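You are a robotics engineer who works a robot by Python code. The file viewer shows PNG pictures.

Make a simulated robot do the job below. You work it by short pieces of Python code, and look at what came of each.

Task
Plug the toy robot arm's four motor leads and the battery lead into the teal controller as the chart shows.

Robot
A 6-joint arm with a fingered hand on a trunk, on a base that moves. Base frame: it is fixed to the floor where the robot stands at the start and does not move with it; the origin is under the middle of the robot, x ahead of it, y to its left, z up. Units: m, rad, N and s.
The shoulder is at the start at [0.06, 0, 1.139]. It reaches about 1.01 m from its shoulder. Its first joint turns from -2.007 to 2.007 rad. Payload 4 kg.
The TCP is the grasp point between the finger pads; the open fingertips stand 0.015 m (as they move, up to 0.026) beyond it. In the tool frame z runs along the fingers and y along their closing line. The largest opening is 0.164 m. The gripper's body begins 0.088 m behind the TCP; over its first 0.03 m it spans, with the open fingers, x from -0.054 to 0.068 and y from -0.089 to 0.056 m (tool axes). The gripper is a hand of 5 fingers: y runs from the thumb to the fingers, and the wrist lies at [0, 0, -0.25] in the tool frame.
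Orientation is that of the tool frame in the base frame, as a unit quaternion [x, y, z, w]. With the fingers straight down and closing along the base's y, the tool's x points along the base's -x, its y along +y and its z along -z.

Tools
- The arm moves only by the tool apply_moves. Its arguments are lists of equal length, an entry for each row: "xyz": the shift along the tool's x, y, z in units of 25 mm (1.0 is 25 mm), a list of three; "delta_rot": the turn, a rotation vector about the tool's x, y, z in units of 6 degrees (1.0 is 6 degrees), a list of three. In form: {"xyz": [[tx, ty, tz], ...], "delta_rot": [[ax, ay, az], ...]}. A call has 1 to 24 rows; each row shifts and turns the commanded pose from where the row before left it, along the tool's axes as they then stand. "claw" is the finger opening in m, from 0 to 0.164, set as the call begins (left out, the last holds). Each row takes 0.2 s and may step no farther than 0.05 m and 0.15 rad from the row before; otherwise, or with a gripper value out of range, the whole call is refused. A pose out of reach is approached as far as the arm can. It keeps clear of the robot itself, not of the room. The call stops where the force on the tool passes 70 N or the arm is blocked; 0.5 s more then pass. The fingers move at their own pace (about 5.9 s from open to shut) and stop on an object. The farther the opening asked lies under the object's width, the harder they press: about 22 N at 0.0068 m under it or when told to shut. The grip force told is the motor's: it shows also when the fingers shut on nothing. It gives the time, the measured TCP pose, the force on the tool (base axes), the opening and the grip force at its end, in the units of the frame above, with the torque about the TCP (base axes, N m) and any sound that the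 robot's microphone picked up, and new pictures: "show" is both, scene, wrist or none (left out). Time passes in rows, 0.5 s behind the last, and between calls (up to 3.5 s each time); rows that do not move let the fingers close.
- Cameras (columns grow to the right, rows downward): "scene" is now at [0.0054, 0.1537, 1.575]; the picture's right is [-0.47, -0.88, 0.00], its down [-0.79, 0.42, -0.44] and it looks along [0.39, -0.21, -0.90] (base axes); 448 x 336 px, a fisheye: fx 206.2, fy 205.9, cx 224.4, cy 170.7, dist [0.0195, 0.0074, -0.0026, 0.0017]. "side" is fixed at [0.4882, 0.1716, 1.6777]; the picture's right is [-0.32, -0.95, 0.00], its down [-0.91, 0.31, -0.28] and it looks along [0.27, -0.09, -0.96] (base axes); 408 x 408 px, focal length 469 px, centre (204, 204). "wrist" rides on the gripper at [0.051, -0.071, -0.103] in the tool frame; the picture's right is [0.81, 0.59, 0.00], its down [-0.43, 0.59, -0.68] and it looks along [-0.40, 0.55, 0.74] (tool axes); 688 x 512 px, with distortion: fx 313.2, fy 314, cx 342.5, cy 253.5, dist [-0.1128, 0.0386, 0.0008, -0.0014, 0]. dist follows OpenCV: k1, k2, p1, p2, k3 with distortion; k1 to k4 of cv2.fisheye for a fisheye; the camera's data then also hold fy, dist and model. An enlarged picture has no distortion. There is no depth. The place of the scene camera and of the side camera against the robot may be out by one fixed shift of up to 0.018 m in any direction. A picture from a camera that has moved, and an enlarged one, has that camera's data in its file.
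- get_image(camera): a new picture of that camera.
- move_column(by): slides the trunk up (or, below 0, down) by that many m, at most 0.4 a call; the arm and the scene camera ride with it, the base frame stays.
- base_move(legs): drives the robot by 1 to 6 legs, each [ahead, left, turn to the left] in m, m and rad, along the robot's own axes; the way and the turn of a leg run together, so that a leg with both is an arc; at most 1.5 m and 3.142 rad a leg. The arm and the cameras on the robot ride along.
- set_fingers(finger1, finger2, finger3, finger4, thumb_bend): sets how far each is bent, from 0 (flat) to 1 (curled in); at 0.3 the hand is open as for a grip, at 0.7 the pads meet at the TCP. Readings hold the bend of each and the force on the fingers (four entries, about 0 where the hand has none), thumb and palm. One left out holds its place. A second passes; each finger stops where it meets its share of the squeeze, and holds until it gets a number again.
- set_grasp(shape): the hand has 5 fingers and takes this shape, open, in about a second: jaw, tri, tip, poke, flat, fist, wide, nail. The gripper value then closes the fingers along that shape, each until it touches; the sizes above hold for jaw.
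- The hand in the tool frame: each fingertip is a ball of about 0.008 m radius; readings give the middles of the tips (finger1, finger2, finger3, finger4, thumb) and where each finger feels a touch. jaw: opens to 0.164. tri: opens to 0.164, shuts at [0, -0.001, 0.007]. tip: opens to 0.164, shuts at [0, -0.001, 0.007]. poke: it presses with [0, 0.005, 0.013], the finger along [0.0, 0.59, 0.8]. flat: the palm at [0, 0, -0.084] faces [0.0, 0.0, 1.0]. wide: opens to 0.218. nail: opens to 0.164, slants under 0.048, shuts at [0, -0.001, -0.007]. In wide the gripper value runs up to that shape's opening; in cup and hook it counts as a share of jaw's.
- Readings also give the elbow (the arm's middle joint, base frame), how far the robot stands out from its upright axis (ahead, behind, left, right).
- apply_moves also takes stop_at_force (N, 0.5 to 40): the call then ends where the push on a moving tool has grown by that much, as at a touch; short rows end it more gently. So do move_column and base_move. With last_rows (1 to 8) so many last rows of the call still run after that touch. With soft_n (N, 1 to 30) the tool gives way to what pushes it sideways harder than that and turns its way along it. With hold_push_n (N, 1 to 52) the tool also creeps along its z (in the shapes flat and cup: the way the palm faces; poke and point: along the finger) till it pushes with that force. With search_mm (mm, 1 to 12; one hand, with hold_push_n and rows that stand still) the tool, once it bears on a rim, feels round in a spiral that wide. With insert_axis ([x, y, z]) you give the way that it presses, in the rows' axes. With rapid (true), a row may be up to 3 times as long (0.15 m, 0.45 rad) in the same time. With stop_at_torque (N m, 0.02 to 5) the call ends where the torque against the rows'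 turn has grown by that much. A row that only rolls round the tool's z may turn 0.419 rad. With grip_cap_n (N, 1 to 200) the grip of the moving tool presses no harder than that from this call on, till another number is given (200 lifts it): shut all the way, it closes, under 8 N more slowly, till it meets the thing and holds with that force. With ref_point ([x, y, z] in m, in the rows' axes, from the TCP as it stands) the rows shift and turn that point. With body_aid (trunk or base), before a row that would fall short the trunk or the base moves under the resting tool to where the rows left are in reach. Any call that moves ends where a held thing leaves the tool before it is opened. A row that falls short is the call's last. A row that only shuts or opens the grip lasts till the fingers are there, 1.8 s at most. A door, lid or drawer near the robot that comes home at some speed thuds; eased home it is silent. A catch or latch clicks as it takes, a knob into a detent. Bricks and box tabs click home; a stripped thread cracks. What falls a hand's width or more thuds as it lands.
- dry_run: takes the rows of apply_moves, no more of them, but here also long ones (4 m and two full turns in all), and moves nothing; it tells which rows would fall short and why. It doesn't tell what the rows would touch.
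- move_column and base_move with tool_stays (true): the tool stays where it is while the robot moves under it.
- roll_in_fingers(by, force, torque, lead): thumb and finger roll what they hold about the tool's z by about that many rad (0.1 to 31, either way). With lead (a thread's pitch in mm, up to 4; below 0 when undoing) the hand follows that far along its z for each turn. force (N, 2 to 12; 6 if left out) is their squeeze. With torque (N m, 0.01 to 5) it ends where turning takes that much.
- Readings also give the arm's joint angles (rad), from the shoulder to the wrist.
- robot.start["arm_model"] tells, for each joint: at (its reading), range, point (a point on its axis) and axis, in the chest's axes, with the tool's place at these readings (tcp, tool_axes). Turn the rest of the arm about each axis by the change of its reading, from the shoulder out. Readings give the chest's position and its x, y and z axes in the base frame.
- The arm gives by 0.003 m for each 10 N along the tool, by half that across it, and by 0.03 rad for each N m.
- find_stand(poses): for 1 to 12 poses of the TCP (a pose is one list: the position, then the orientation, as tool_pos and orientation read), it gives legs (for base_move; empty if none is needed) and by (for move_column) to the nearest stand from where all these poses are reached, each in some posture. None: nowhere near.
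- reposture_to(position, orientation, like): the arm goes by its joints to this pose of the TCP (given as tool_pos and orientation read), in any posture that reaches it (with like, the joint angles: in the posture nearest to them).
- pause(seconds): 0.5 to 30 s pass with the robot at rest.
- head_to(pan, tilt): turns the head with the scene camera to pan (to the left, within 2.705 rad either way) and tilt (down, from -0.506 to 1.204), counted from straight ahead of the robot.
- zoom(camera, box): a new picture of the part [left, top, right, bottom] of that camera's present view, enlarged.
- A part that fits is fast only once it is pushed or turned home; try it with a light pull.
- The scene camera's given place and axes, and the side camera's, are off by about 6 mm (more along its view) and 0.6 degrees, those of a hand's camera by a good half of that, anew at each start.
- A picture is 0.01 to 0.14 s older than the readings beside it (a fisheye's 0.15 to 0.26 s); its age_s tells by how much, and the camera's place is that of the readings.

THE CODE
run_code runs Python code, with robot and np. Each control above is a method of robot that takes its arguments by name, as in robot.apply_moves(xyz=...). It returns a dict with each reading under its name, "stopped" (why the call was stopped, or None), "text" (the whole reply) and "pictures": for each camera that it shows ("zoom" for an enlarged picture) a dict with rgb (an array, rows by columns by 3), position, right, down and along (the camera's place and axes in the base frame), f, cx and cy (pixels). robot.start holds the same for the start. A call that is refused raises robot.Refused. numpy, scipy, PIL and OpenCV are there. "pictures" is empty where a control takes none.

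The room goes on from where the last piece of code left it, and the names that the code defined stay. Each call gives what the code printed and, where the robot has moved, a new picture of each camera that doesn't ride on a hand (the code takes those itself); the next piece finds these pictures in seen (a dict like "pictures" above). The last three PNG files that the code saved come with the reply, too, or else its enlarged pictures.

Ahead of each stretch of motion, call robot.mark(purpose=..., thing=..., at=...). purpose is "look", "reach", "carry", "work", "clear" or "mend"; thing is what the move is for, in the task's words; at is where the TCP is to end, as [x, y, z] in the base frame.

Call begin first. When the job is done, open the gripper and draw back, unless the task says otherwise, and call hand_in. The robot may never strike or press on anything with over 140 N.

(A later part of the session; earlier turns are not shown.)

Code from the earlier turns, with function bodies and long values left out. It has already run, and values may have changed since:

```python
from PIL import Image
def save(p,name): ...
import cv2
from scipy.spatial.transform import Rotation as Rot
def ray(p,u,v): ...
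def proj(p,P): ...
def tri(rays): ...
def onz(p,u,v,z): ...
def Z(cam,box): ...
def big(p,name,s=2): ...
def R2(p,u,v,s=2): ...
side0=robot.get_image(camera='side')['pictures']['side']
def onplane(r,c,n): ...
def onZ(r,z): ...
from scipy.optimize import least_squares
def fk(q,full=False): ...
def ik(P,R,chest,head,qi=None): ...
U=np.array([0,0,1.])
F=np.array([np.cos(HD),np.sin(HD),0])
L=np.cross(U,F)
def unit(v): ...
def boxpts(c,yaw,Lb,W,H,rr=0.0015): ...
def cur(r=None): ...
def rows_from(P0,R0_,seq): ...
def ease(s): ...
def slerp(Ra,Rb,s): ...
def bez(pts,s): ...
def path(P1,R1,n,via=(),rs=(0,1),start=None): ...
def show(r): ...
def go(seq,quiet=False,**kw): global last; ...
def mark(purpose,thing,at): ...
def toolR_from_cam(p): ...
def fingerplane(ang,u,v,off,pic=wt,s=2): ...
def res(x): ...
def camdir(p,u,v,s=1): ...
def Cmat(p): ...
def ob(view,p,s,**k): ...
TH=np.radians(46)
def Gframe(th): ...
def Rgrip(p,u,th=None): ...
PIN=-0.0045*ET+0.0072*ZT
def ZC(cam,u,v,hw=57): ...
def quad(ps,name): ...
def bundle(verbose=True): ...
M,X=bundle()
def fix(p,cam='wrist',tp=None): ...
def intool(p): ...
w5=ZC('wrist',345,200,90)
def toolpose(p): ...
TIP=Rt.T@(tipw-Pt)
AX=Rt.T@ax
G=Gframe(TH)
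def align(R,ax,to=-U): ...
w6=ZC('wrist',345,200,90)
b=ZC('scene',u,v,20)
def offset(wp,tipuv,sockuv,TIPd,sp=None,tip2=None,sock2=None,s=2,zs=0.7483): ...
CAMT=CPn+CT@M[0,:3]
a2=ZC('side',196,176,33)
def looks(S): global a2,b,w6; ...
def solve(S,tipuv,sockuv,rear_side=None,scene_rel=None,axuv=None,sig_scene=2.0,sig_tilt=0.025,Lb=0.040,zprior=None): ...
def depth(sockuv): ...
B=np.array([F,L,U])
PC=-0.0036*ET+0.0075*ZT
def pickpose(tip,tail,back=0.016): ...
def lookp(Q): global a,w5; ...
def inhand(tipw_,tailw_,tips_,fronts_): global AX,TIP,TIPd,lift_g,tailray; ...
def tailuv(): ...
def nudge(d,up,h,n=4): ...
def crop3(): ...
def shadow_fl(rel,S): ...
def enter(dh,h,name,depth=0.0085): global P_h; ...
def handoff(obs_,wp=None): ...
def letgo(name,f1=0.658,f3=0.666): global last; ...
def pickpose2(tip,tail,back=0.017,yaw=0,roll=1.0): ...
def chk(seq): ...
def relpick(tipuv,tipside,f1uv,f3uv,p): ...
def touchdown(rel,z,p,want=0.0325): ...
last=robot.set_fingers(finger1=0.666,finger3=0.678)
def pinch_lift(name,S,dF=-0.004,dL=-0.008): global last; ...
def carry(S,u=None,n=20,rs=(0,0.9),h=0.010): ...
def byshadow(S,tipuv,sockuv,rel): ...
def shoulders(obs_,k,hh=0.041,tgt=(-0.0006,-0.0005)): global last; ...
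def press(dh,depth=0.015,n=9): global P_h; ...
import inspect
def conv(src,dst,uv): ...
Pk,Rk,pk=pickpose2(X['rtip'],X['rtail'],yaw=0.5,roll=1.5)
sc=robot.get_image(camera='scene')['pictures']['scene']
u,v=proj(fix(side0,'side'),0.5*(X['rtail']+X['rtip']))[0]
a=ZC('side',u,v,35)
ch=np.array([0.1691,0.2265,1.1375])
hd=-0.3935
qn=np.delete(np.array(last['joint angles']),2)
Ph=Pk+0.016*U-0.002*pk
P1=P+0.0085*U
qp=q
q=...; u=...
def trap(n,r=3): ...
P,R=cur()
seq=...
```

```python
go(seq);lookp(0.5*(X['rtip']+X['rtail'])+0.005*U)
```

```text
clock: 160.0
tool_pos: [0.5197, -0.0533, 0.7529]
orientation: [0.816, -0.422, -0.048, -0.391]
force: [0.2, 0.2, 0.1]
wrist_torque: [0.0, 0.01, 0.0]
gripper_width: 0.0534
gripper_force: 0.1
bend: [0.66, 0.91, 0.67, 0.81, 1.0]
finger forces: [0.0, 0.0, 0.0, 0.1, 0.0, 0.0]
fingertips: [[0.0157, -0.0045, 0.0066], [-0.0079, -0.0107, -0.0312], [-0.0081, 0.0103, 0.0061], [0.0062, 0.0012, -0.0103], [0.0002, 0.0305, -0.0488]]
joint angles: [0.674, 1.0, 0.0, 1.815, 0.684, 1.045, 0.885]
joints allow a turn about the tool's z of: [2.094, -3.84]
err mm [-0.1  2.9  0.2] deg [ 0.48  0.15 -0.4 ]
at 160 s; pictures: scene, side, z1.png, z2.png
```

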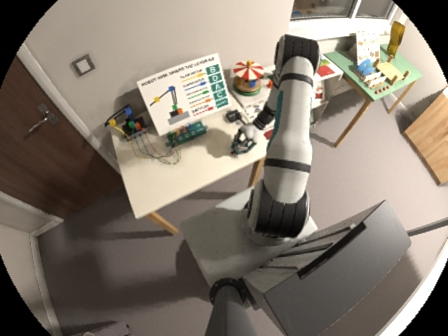

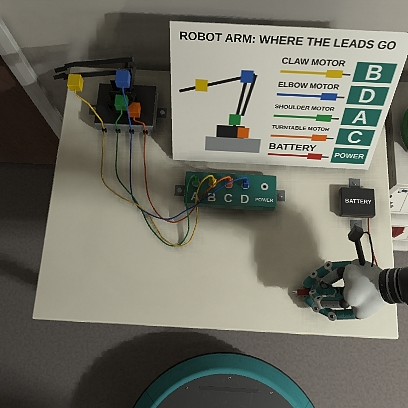

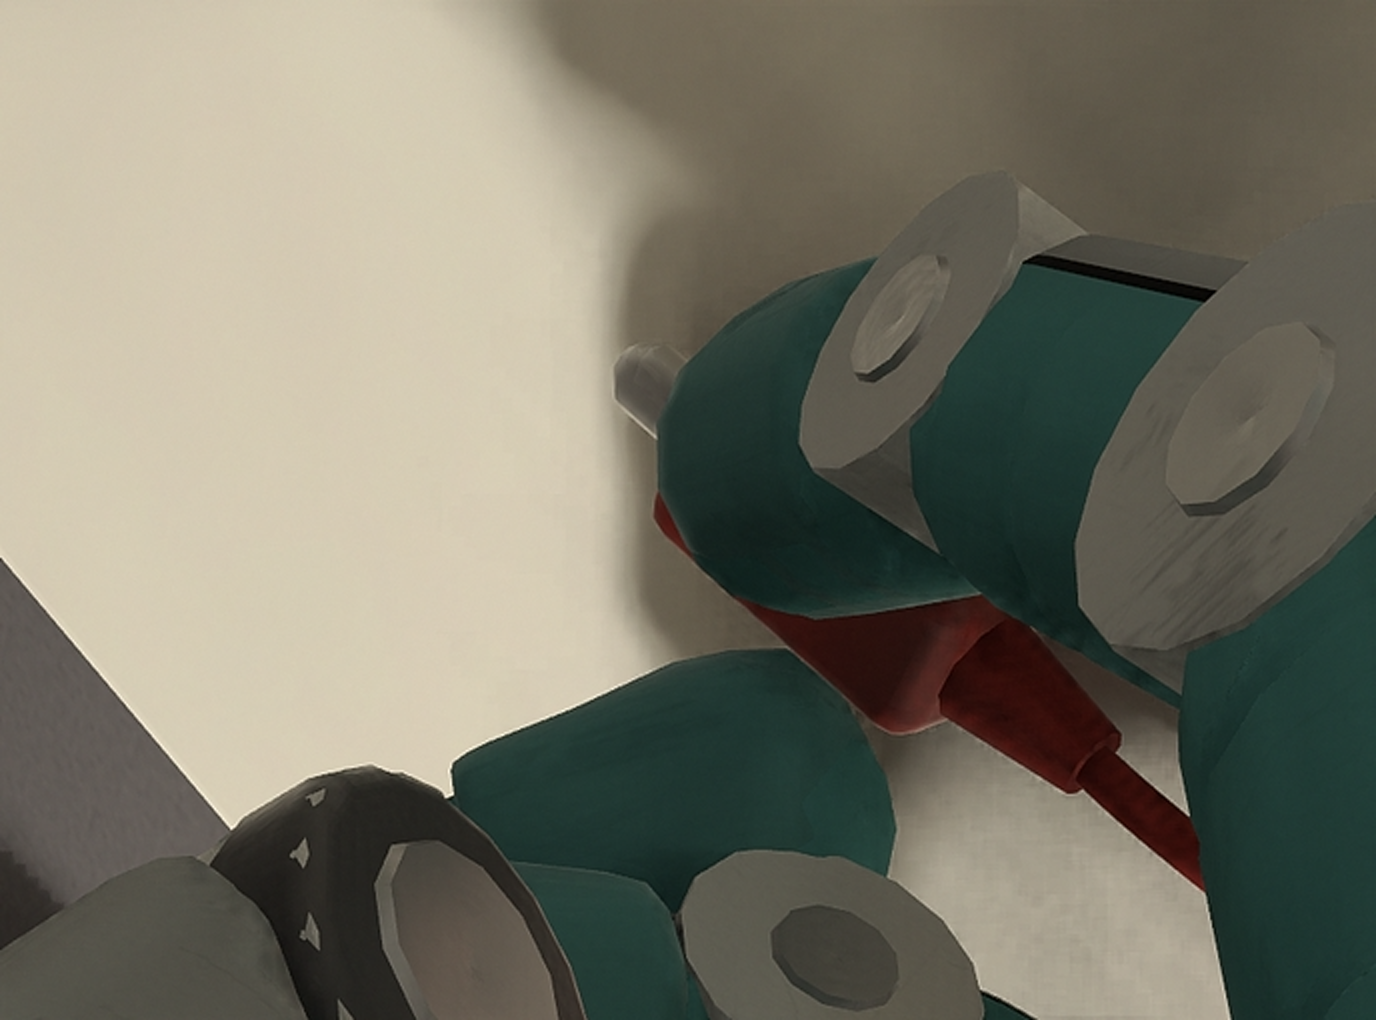

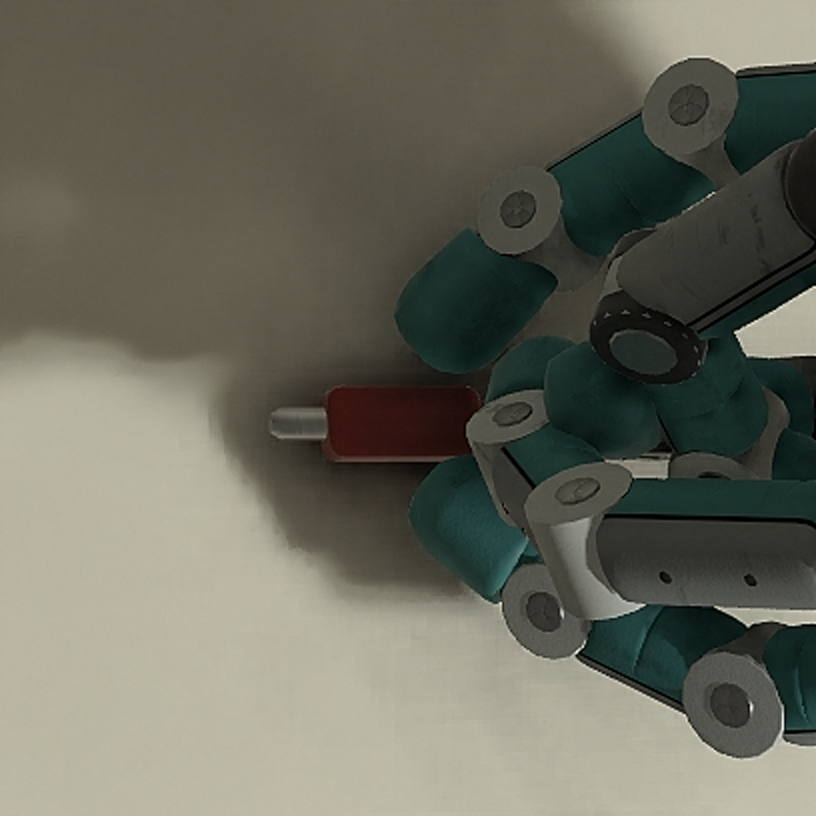

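```python
rel,z=relpick((622,355),(270,423),(447,320),(462,510),pk)
Pt,Rt=toolpose(w5);af=fix(a,'side');ft=Pt+np.array(last['fingertips'])@Rt.T
print(proj(af,ft)*2, proj(af,[X['rtip'],X['rtail']])*2)
t1=onZ(R2(fix(w5),637,370),0.7248);t2=onZ(R2(fix(w5),1096,761),0.7248)
print(G.T@Rt.T@unit(t1-t2),np.linalg.norm(t1-t2),G.T@Rt.T@pk,G.T@Rt.T@U)
print(np.array(last['fingertips'])@G)
im=cv2.resize(a['rgb'],None,fx=3,fy=3,interpolation=cv2.INTER_CUBIC);im=np.clip(im*1.8,0,255).astype(np.uint8)
for q in proj(af,ft[[0,2]]): cv2.circle(im,(int(q[0]*3+1),int(q[1]*3+1)),int(0.008*a['f']/np.dot(ft[0]-af['position'],af['along'])*3),(255,255,0),1)
Image.fromarray(im).save('z2.png')
```

```text
side [ 27.2265  -0.6768 -19.466 ] wrist [ 29.7235  -0.4946 -19.466 ] tool z 0.7519332763531512
[[459.22   323.5582]
 [609.5674 394.2632]
 [466.259  491.6581]
 [549.7796 382.676 ]
 [833.2302 512.1984]] [[269.4909 421.2981]
 [539.7891 421.2767]]
[ 1.     -0.0061  0.005 ] 0.04424151188032044 [ 1.     -0.0063 -0.0034] [ 0.0062  0.9998 -0.0204]
[[ 0.0009 -0.0086 -0.0153]
 [-0.0132  0.0312  0.0001]
 [ 0.0019 -0.0068  0.0126]
 [-0.0106  0.0038 -0.0043]
 [-0.0523  0.0161  0.0178]]
at 160 s; pictures: z2.png
```

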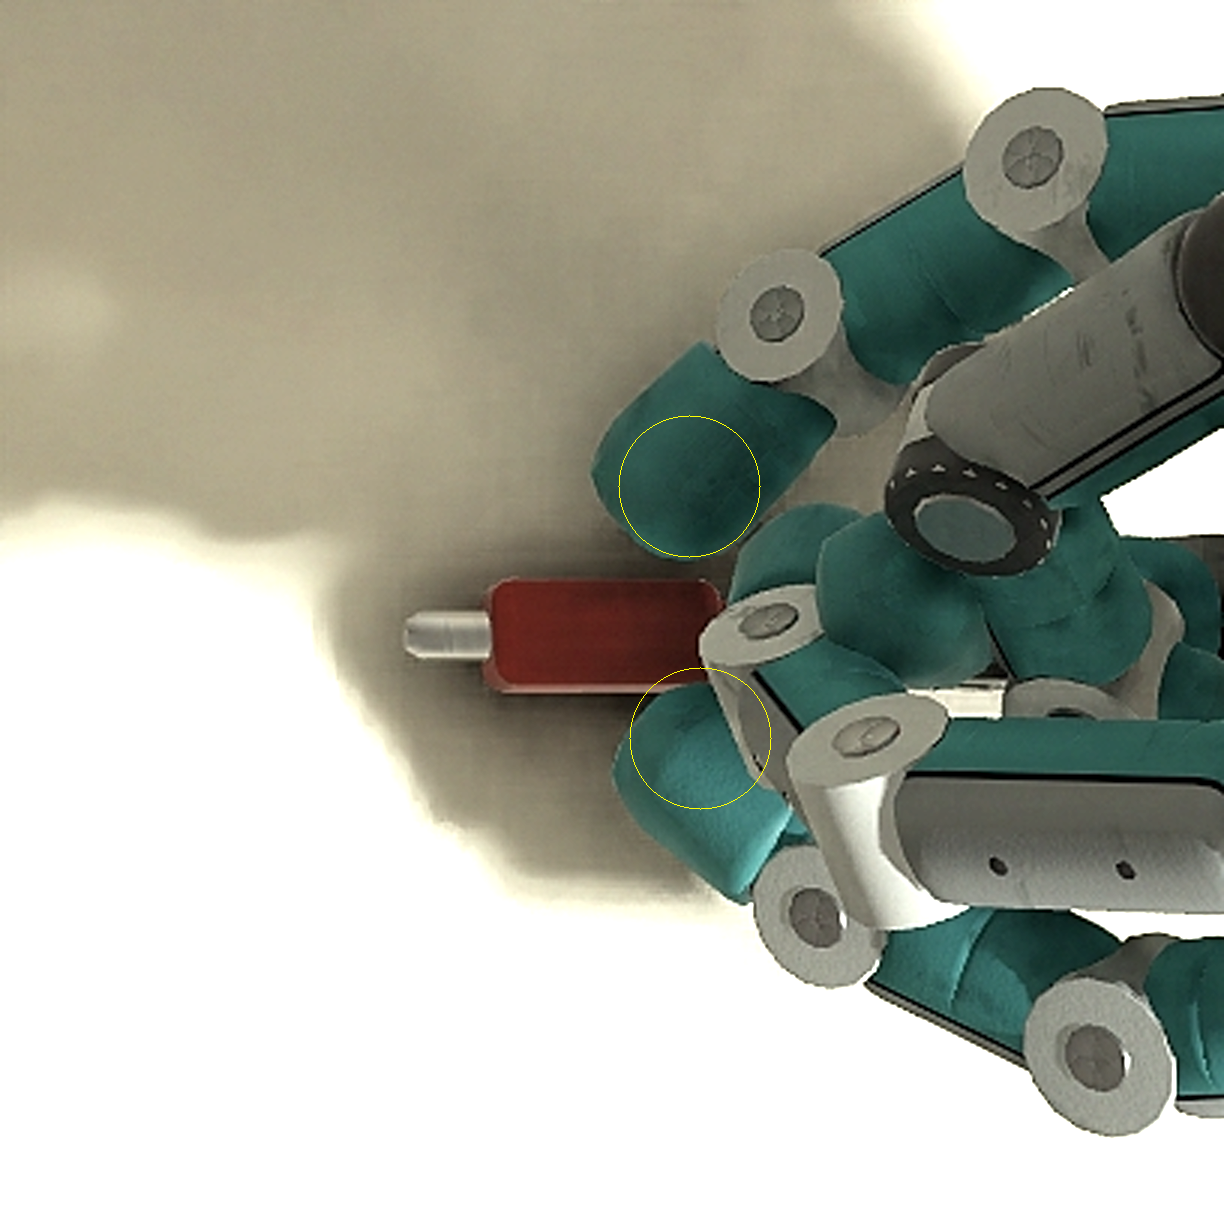

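```python
touchdown(rel,z,pk,want=0.028)
```

```text
dh [0.7098 0.2547 0.    ] h 14.733276353151247
clock: 163.5
tool_pos: [0.5198, -0.0532, 0.7372]
orientation: [0.817, -0.421, -0.048, -0.391]
force: [0.6, -0.2, 2.8]
wrist_torque: [0.04, -0.03, 0.02]
gripper_width: 0.0508
gripper_force: 1.2
bend: [0.66, 0.91, 0.67, 0.81, 1.0]
finger forces: [1.0, 0.1, 1.1, 0.0, 0.0, 0.0]
fingertips: [[0.0155, -0.005, 0.0069], [-0.0084, -0.0124, -0.0306], [-0.0078, 0.0107, 0.0073], [0.0062, 0.0012, -0.0103], [-0.0001, 0.0313, -0.0473]]
touch: [[0.0143, 0.0006, 0.0147], -, [-0.0041, 0.013, 0.0157], -, -]
joint angles: [0.675, 1.04, 0.0, 1.791, 0.689, 1.033, 0.867]
joints allow a turn about the tool's z of: [2.094, -3.84]
stopped in row 13: the force on the tool changed by as much as was asked; the commanded pose now lies on the row's line, as far along as the tool got
err mm [-0.6 -0.2  2.2] deg [-0.04 -0.05  0.14]
[[ 0.0014 -0.0084 -0.0155]
 [ 0.0024 -0.008   0.0126]]
at 163 s; pictures: scene, side, z1.png, z2.png
```

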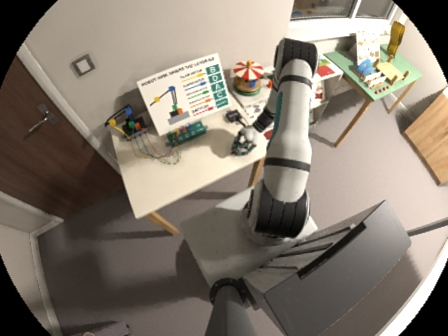

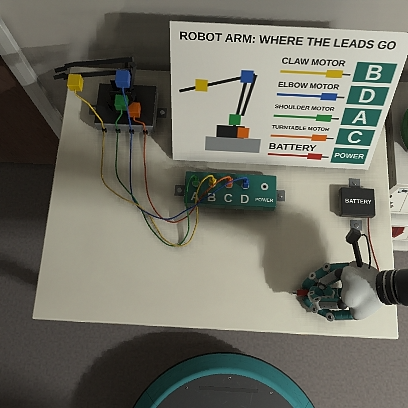

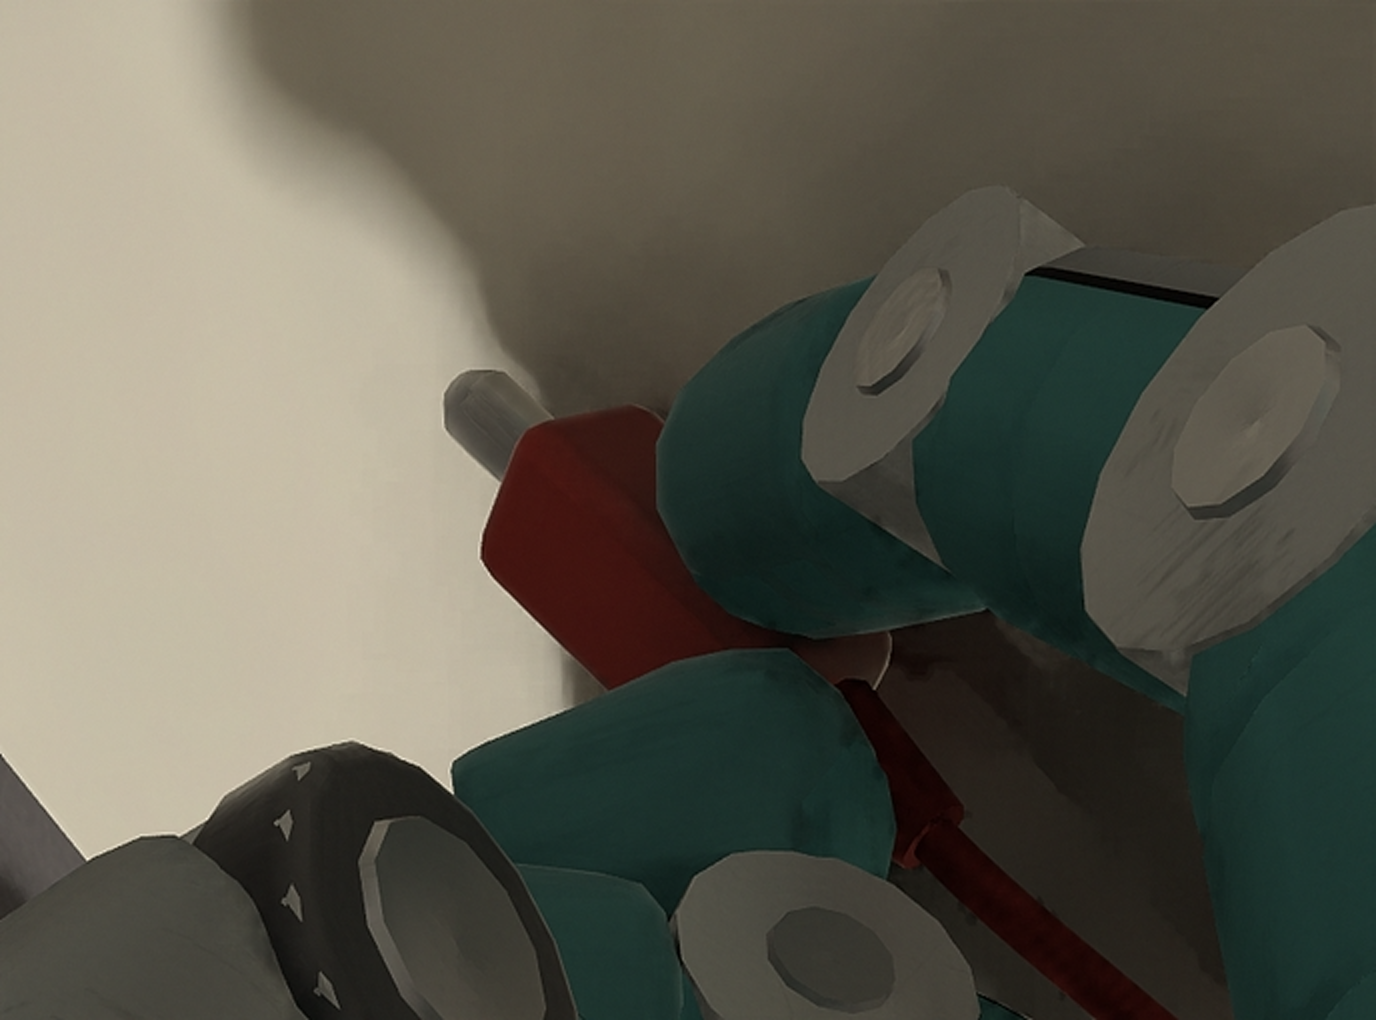

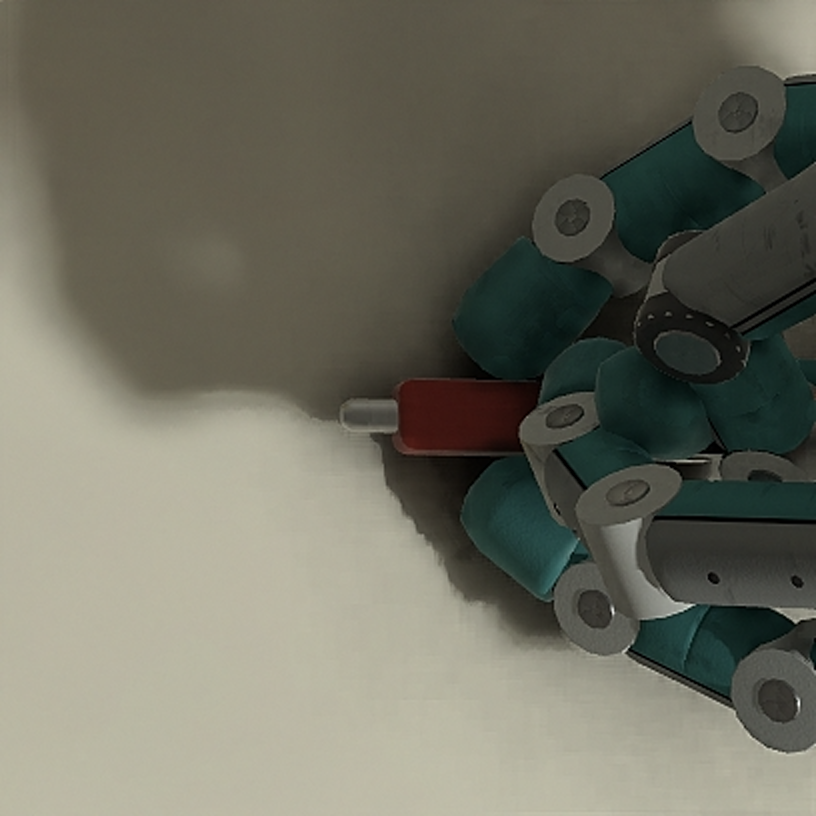

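```python
uR=unit(-F-0.6*L)
P,R=cur();go([(P+0.0006*U,R)],quiet=True);print(last['force'])
last=robot.set_fingers(finger1=0.69,finger3=0.707);ft=np.array(last['fingertips'])[[0,2]]@G;print(last['force'],last['finger forces'],ft)
P,R=cur()
if min(last['finger forces'][0],last['finger forces'][2])>3 and np.linalg.norm((ft[0]-ft[1])[:2])<0.003 and ft[0,2]<-0.0112:
    mark('carry','red battery lead to POWER',X['P']-Rgrip(-U,uR)@(TIP-0.004*AX))
    go(path(P+0.035*U+0.008*F+0.002*L,R,5,via=[P+0.02*U]),quiet=True);print(last['stopped'],last['force'],last['finger forces'],np.array(last['fingertips'])[[0,2]]@G)
lookp(cur()[0]+cur()[1]@(0.5*(PIN+TIP)))
```

```text
err mm [ 0.4 -0.5 -0.2] deg [-0.08  0.09  0.19]
[-0.3, 0.5, 0.1]
[-1.2, 0.2, 2.9] [6.6, 0.0, 6.8, 0.0, 0.0, 0.0] [[ 0.0049 -0.0096 -0.0129]
 [ 0.0046 -0.0092  0.0108]]
err mm [ 0.6 -0.8 -0.7] deg [0. 0. 0.]
None [-0.6, 0.1, -0.5] [5.7, 0.0, 5.6, 0.0, 0.1, 0.0] [[ 0.0031 -0.0081 -0.0133]
 [ 0.0044 -0.0071  0.0115]]
at 167 s; pictures: scene, side, z1.png, z2.png
```

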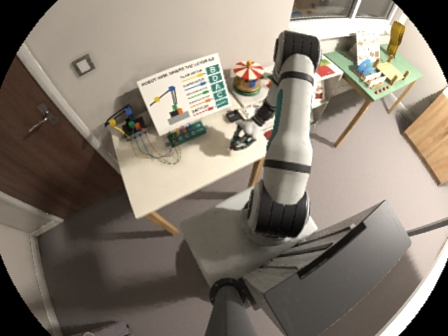

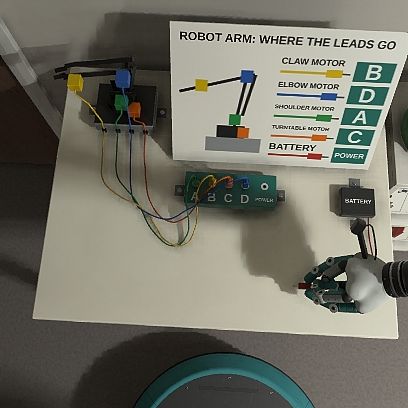

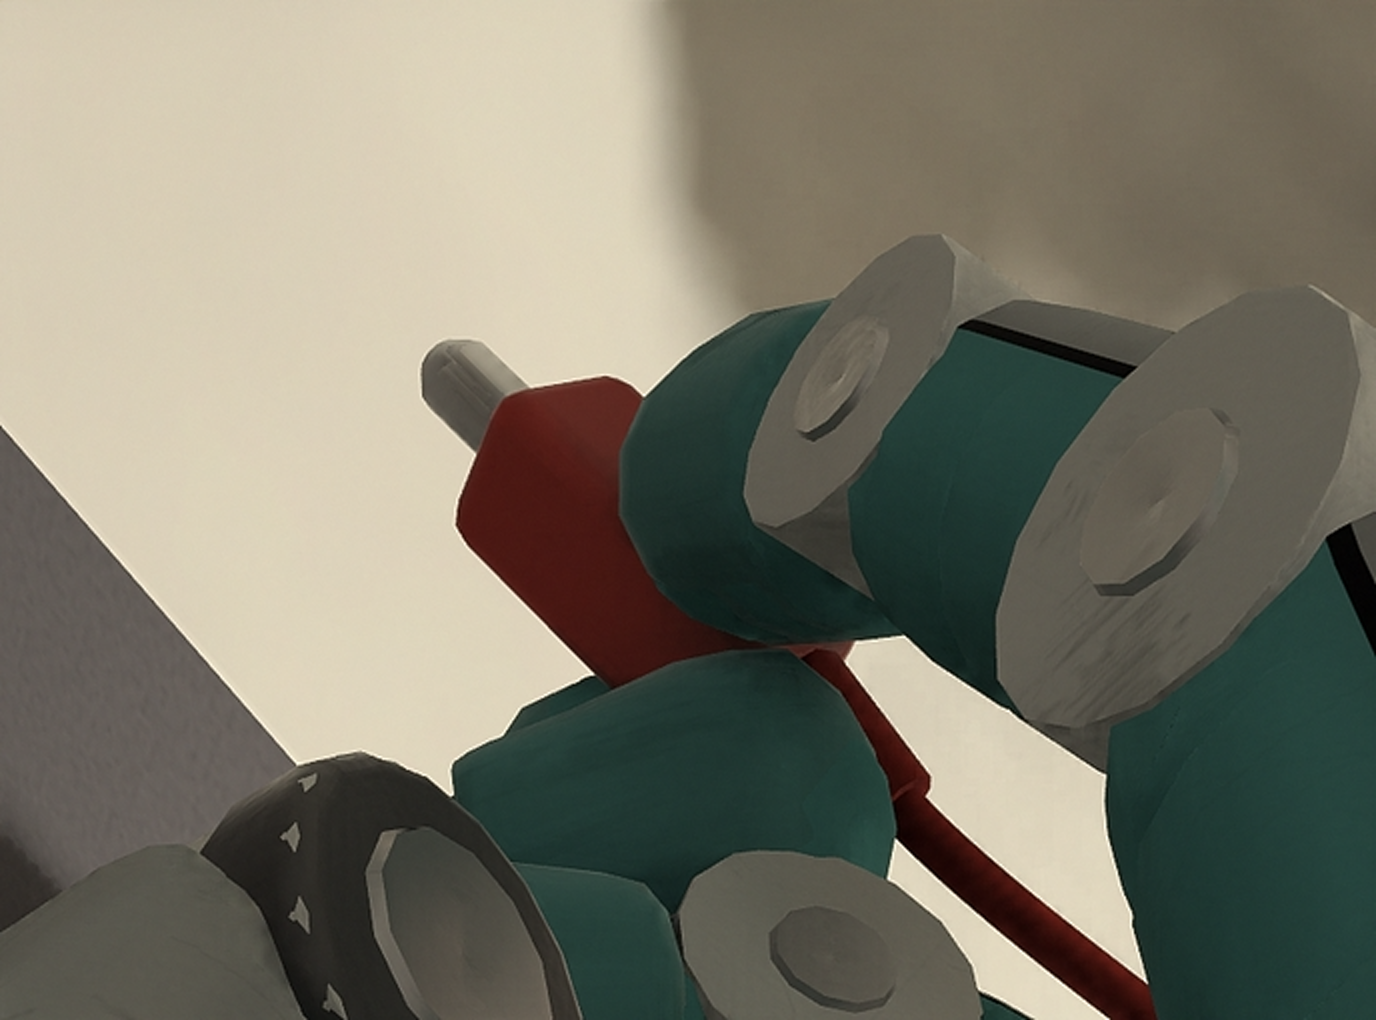

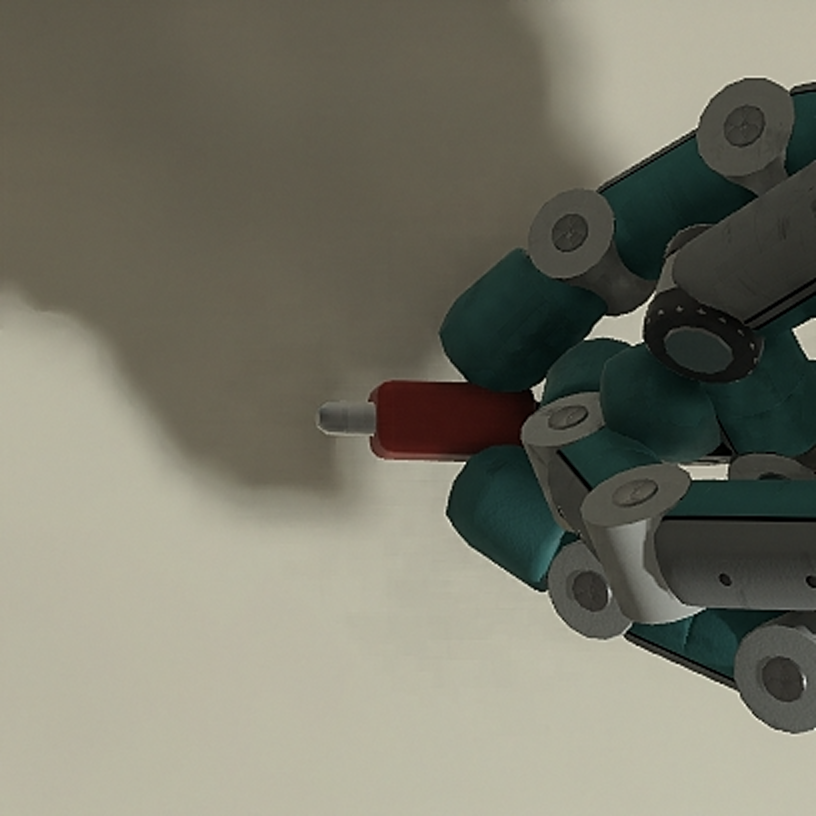

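```python
TIPblue=TIP.copy()
inhand((436,354),(903,803),(316,418),(460,420.5))
SK=X['P']
Ri=align(Rgrip(-U,uR),AX);Ph=SK+0.012*U-0.0008*F+0.0008*L-Ri@TIP;P,R=cur()
seq=[(bez([P,P+0.035*U+0.02*F,Ph+0.022*U-0.06*F-0.03*L,Ph],ease((i+1)/24)),slerp(R,Ri,s)) for i,s in enumerate(np.r_[trap(22,4),1,1])]
chk(seq)
print(np.array([np.r_[B@(p+r_@TIP),B@(p+r_@CAMT)] for p,r_ in seq])[1::2])
```

```text
[0.0004, 0.0004] [-0.0072 -0.0132  0.0335] [ 0.0324 -0.0043 -0.0019] [ 0.9995 -0.0169 -0.0253] tail dist 0.0459133340891317
finger mid off axis [0.0001 0.0044 0.0003] -0.030779668524705754
every row is in reach max rot 0.12967976020553043 max step 0.01671818005643506
[[0.511  0.181  0.7606 0.5912 0.0994 0.8738]
 [0.5127 0.1803 0.7628 0.5863 0.1179 0.8916]
 [0.5195 0.1802 0.766  0.5781 0.1424 0.911 ]
 [0.5343 0.1826 0.7698 0.5716 0.1675 0.9257]
 [0.5574 0.1881 0.773  0.5684 0.1924 0.9335]
 [0.5871 0.1965 0.7745 0.5687 0.2156 0.9332]
 [0.6199 0.2065 0.7738 0.5709 0.2348 0.9244]
 [0.6518 0.2163 0.7711 0.573  0.2475 0.9079]
 [0.6792 0.2245 0.7675 0.5735 0.2523 0.8856]
 [0.6994 0.2308 0.764  0.5758 0.2516 0.8651]
 [0.7105 0.235  0.7614 0.5804 0.2517 0.8546]
 [0.7137 0.2365 0.7603 0.5835 0.2533 0.8535]]
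at 167 s; pictures: scene, side
```

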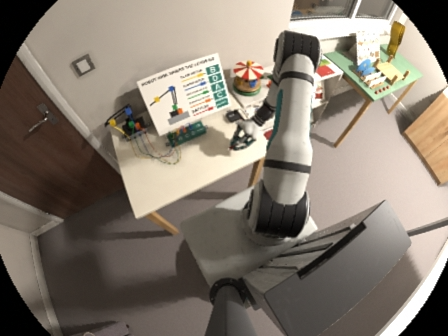

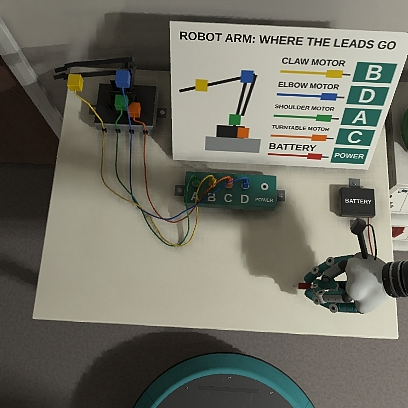

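```python
go(seq);looks(SK)
```

```text
clock: 172.1
tool_pos: [0.7383, -0.0514, 0.7952]
orientation: [0.791, 0.488, 0.336, 0.153]
force: [-1.0, 0.1, -0.4]
wrist_torque: [0.05, 0.01, 0.01]
gripper_width: 0.0528
gripper_force: 7.2
bend: [0.67, 0.91, 0.68, 0.81, 1.0]
finger forces: [7.1, 0.1, 7.3, 0.0, 0.0, 0.0]
fingertips: [[0.0132, -0.0051, 0.008], [-0.0073, -0.0104, -0.031], [-0.0081, 0.0085, 0.0081], [0.0063, 0.0007, -0.0107], [0.0001, 0.0308, -0.0497]]
touch: [[0.008, -0.0019, 0.0078], -, [-0.0019, 0.0044, 0.0077], -, -]
joint angles: [0.283, 0.813, 0.0, 2.025, 2.018, 0.581, -2.145]
joints allow a turn about the tool's z of: [5.061, -0.873]
err mm [-0.3 -0.4  0.2] deg [ 0.01 -0.28 -0.21]
at 172 s; pictures: scene, side, z1.png, z2.png, z3.png
```

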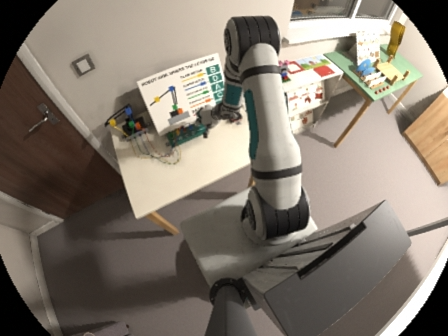

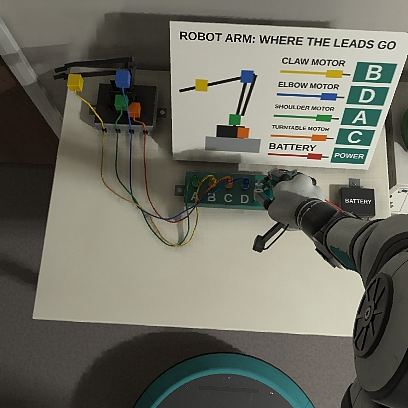

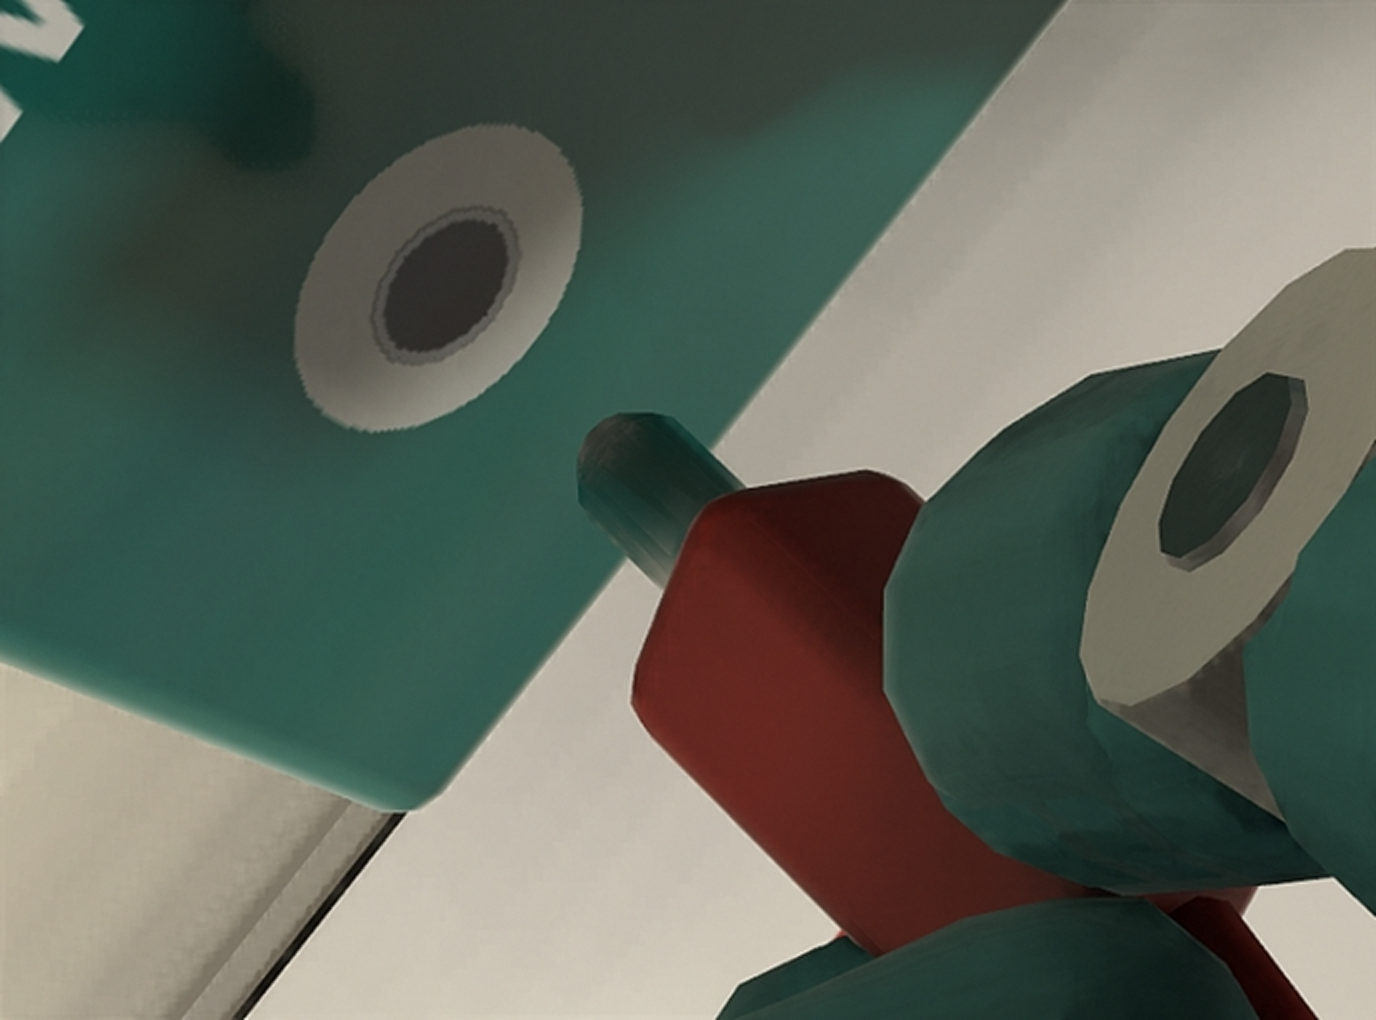

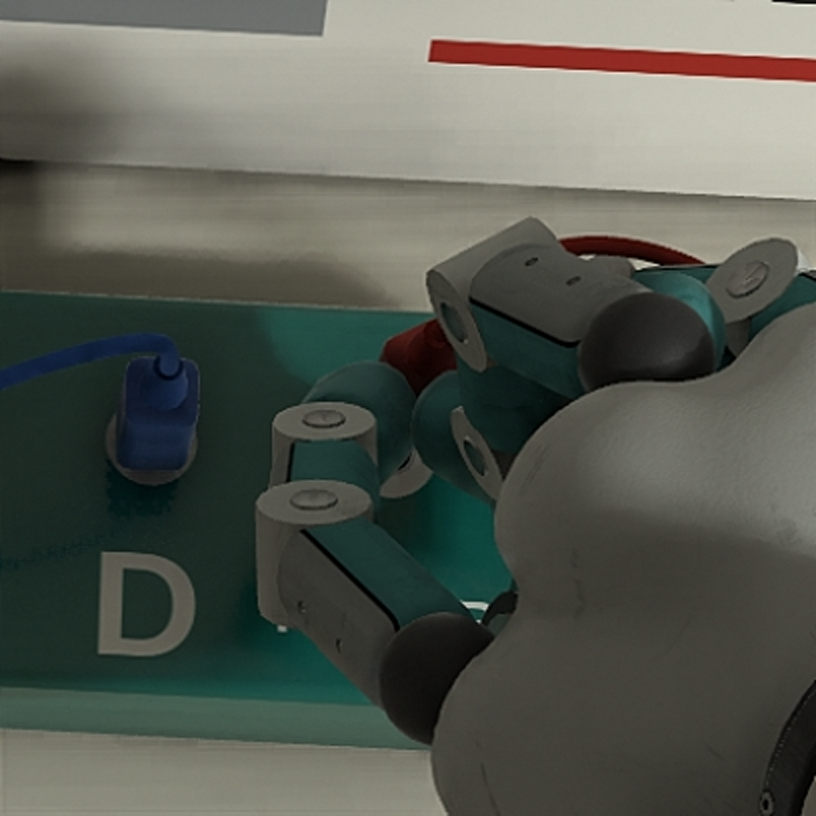

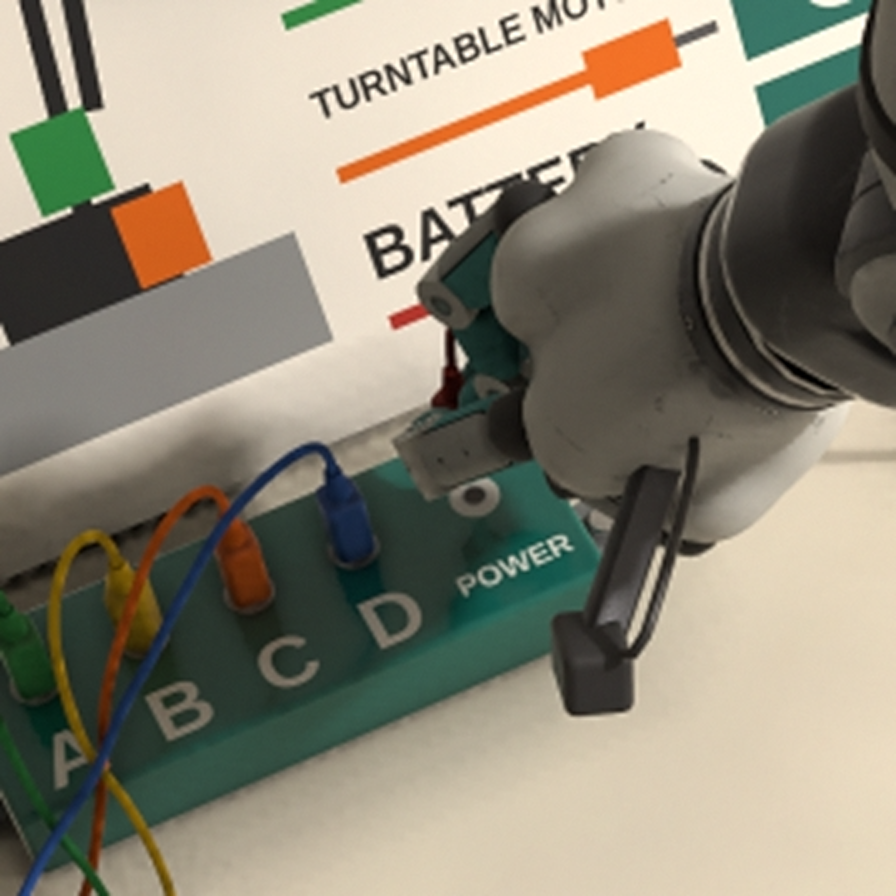

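```python
def bright(p,name,k=2,g=0.7,box=None):
    im=p['rgb'] if box is None else p['rgb'][box[1]:box[3],box[0]:box[2]]
    im=cv2.resize(im,None,fx=k,fy=k,interpolation=cv2.INTER_CUBIC);Image.fromarray((255*(im/255.)**g).astype(np.uint8)).save(name)
w8=ZC('wrist',345,200,90);bright(w8,'z1.png')
bright(a2,'z2.png',6,0.6,(130,110,290,270))
bright(b,'z3.png',8,0.7,(145,155,275,295))
def discfit(bb,Rt,wp,Dd=0.016):
    wt=intool(wp);th=np.linspace(0,2*np.pi,200);C=0.5*Dd*(np.outer(np.cos(th),Rt.T@F)+np.outer(np.sin(th),Rt.T@L))
    def res(x):
        q=proj(wt,x+C)*2+0.5;return np.r_[q[:,0].min(),q[:,0].max(),q[:,1].min(),q[:,1].max()]-bb
    s=least_squares(res,TIP,x_scale=0.001);print(G.T@s.x*1000,s.fun.round(1),proj(wt,s.x)*2+.5);return s.x
Rb=Rot.from_quat([0.452,0.812,0.367,-0.048]).as_matrix()
s1=discfit([486,776,352,670],Rb,w6);s2=discfit([543,832,387,705],Rb,w6);print(G.T@Rb.T@-U)
Pt,Rt=toolpose(w6);s3=discfit([294,583,124,432],Rt,w6);print(G.T@Rt.T@-U,Pt+Rt@s3,X['P'],G.T@TIP*1000,G.T@TIPblue*1000)
```

```text
[ 32.781  -14.682    1.4143] [-0.6  0.7  0.6 -0.6] [[634.0883 515.0883]]
[ 29.718  -15.319    1.2683] [-0.7  0.7  0.7 -0.7] [[690.4938 550.0517]]
[ 0.9999 -0.0099  0.0066]
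[ 49.8008 -17.0738   0.7411] [ 0.2 -0.2 -0.2  0.2] [[441.5516 282.2062]]
[ 0.9996 -0.0132 -0.0244] [ 0.7552 -0.0502  0.745 ] [ 0.7507 -0.0491  0.7483] [ 34.4185 -12.5512  -1.9475] [ 34.44   -11.7139  -1.8429]
at 172 s; pictures: z1.png, z2.png, z3.png
```

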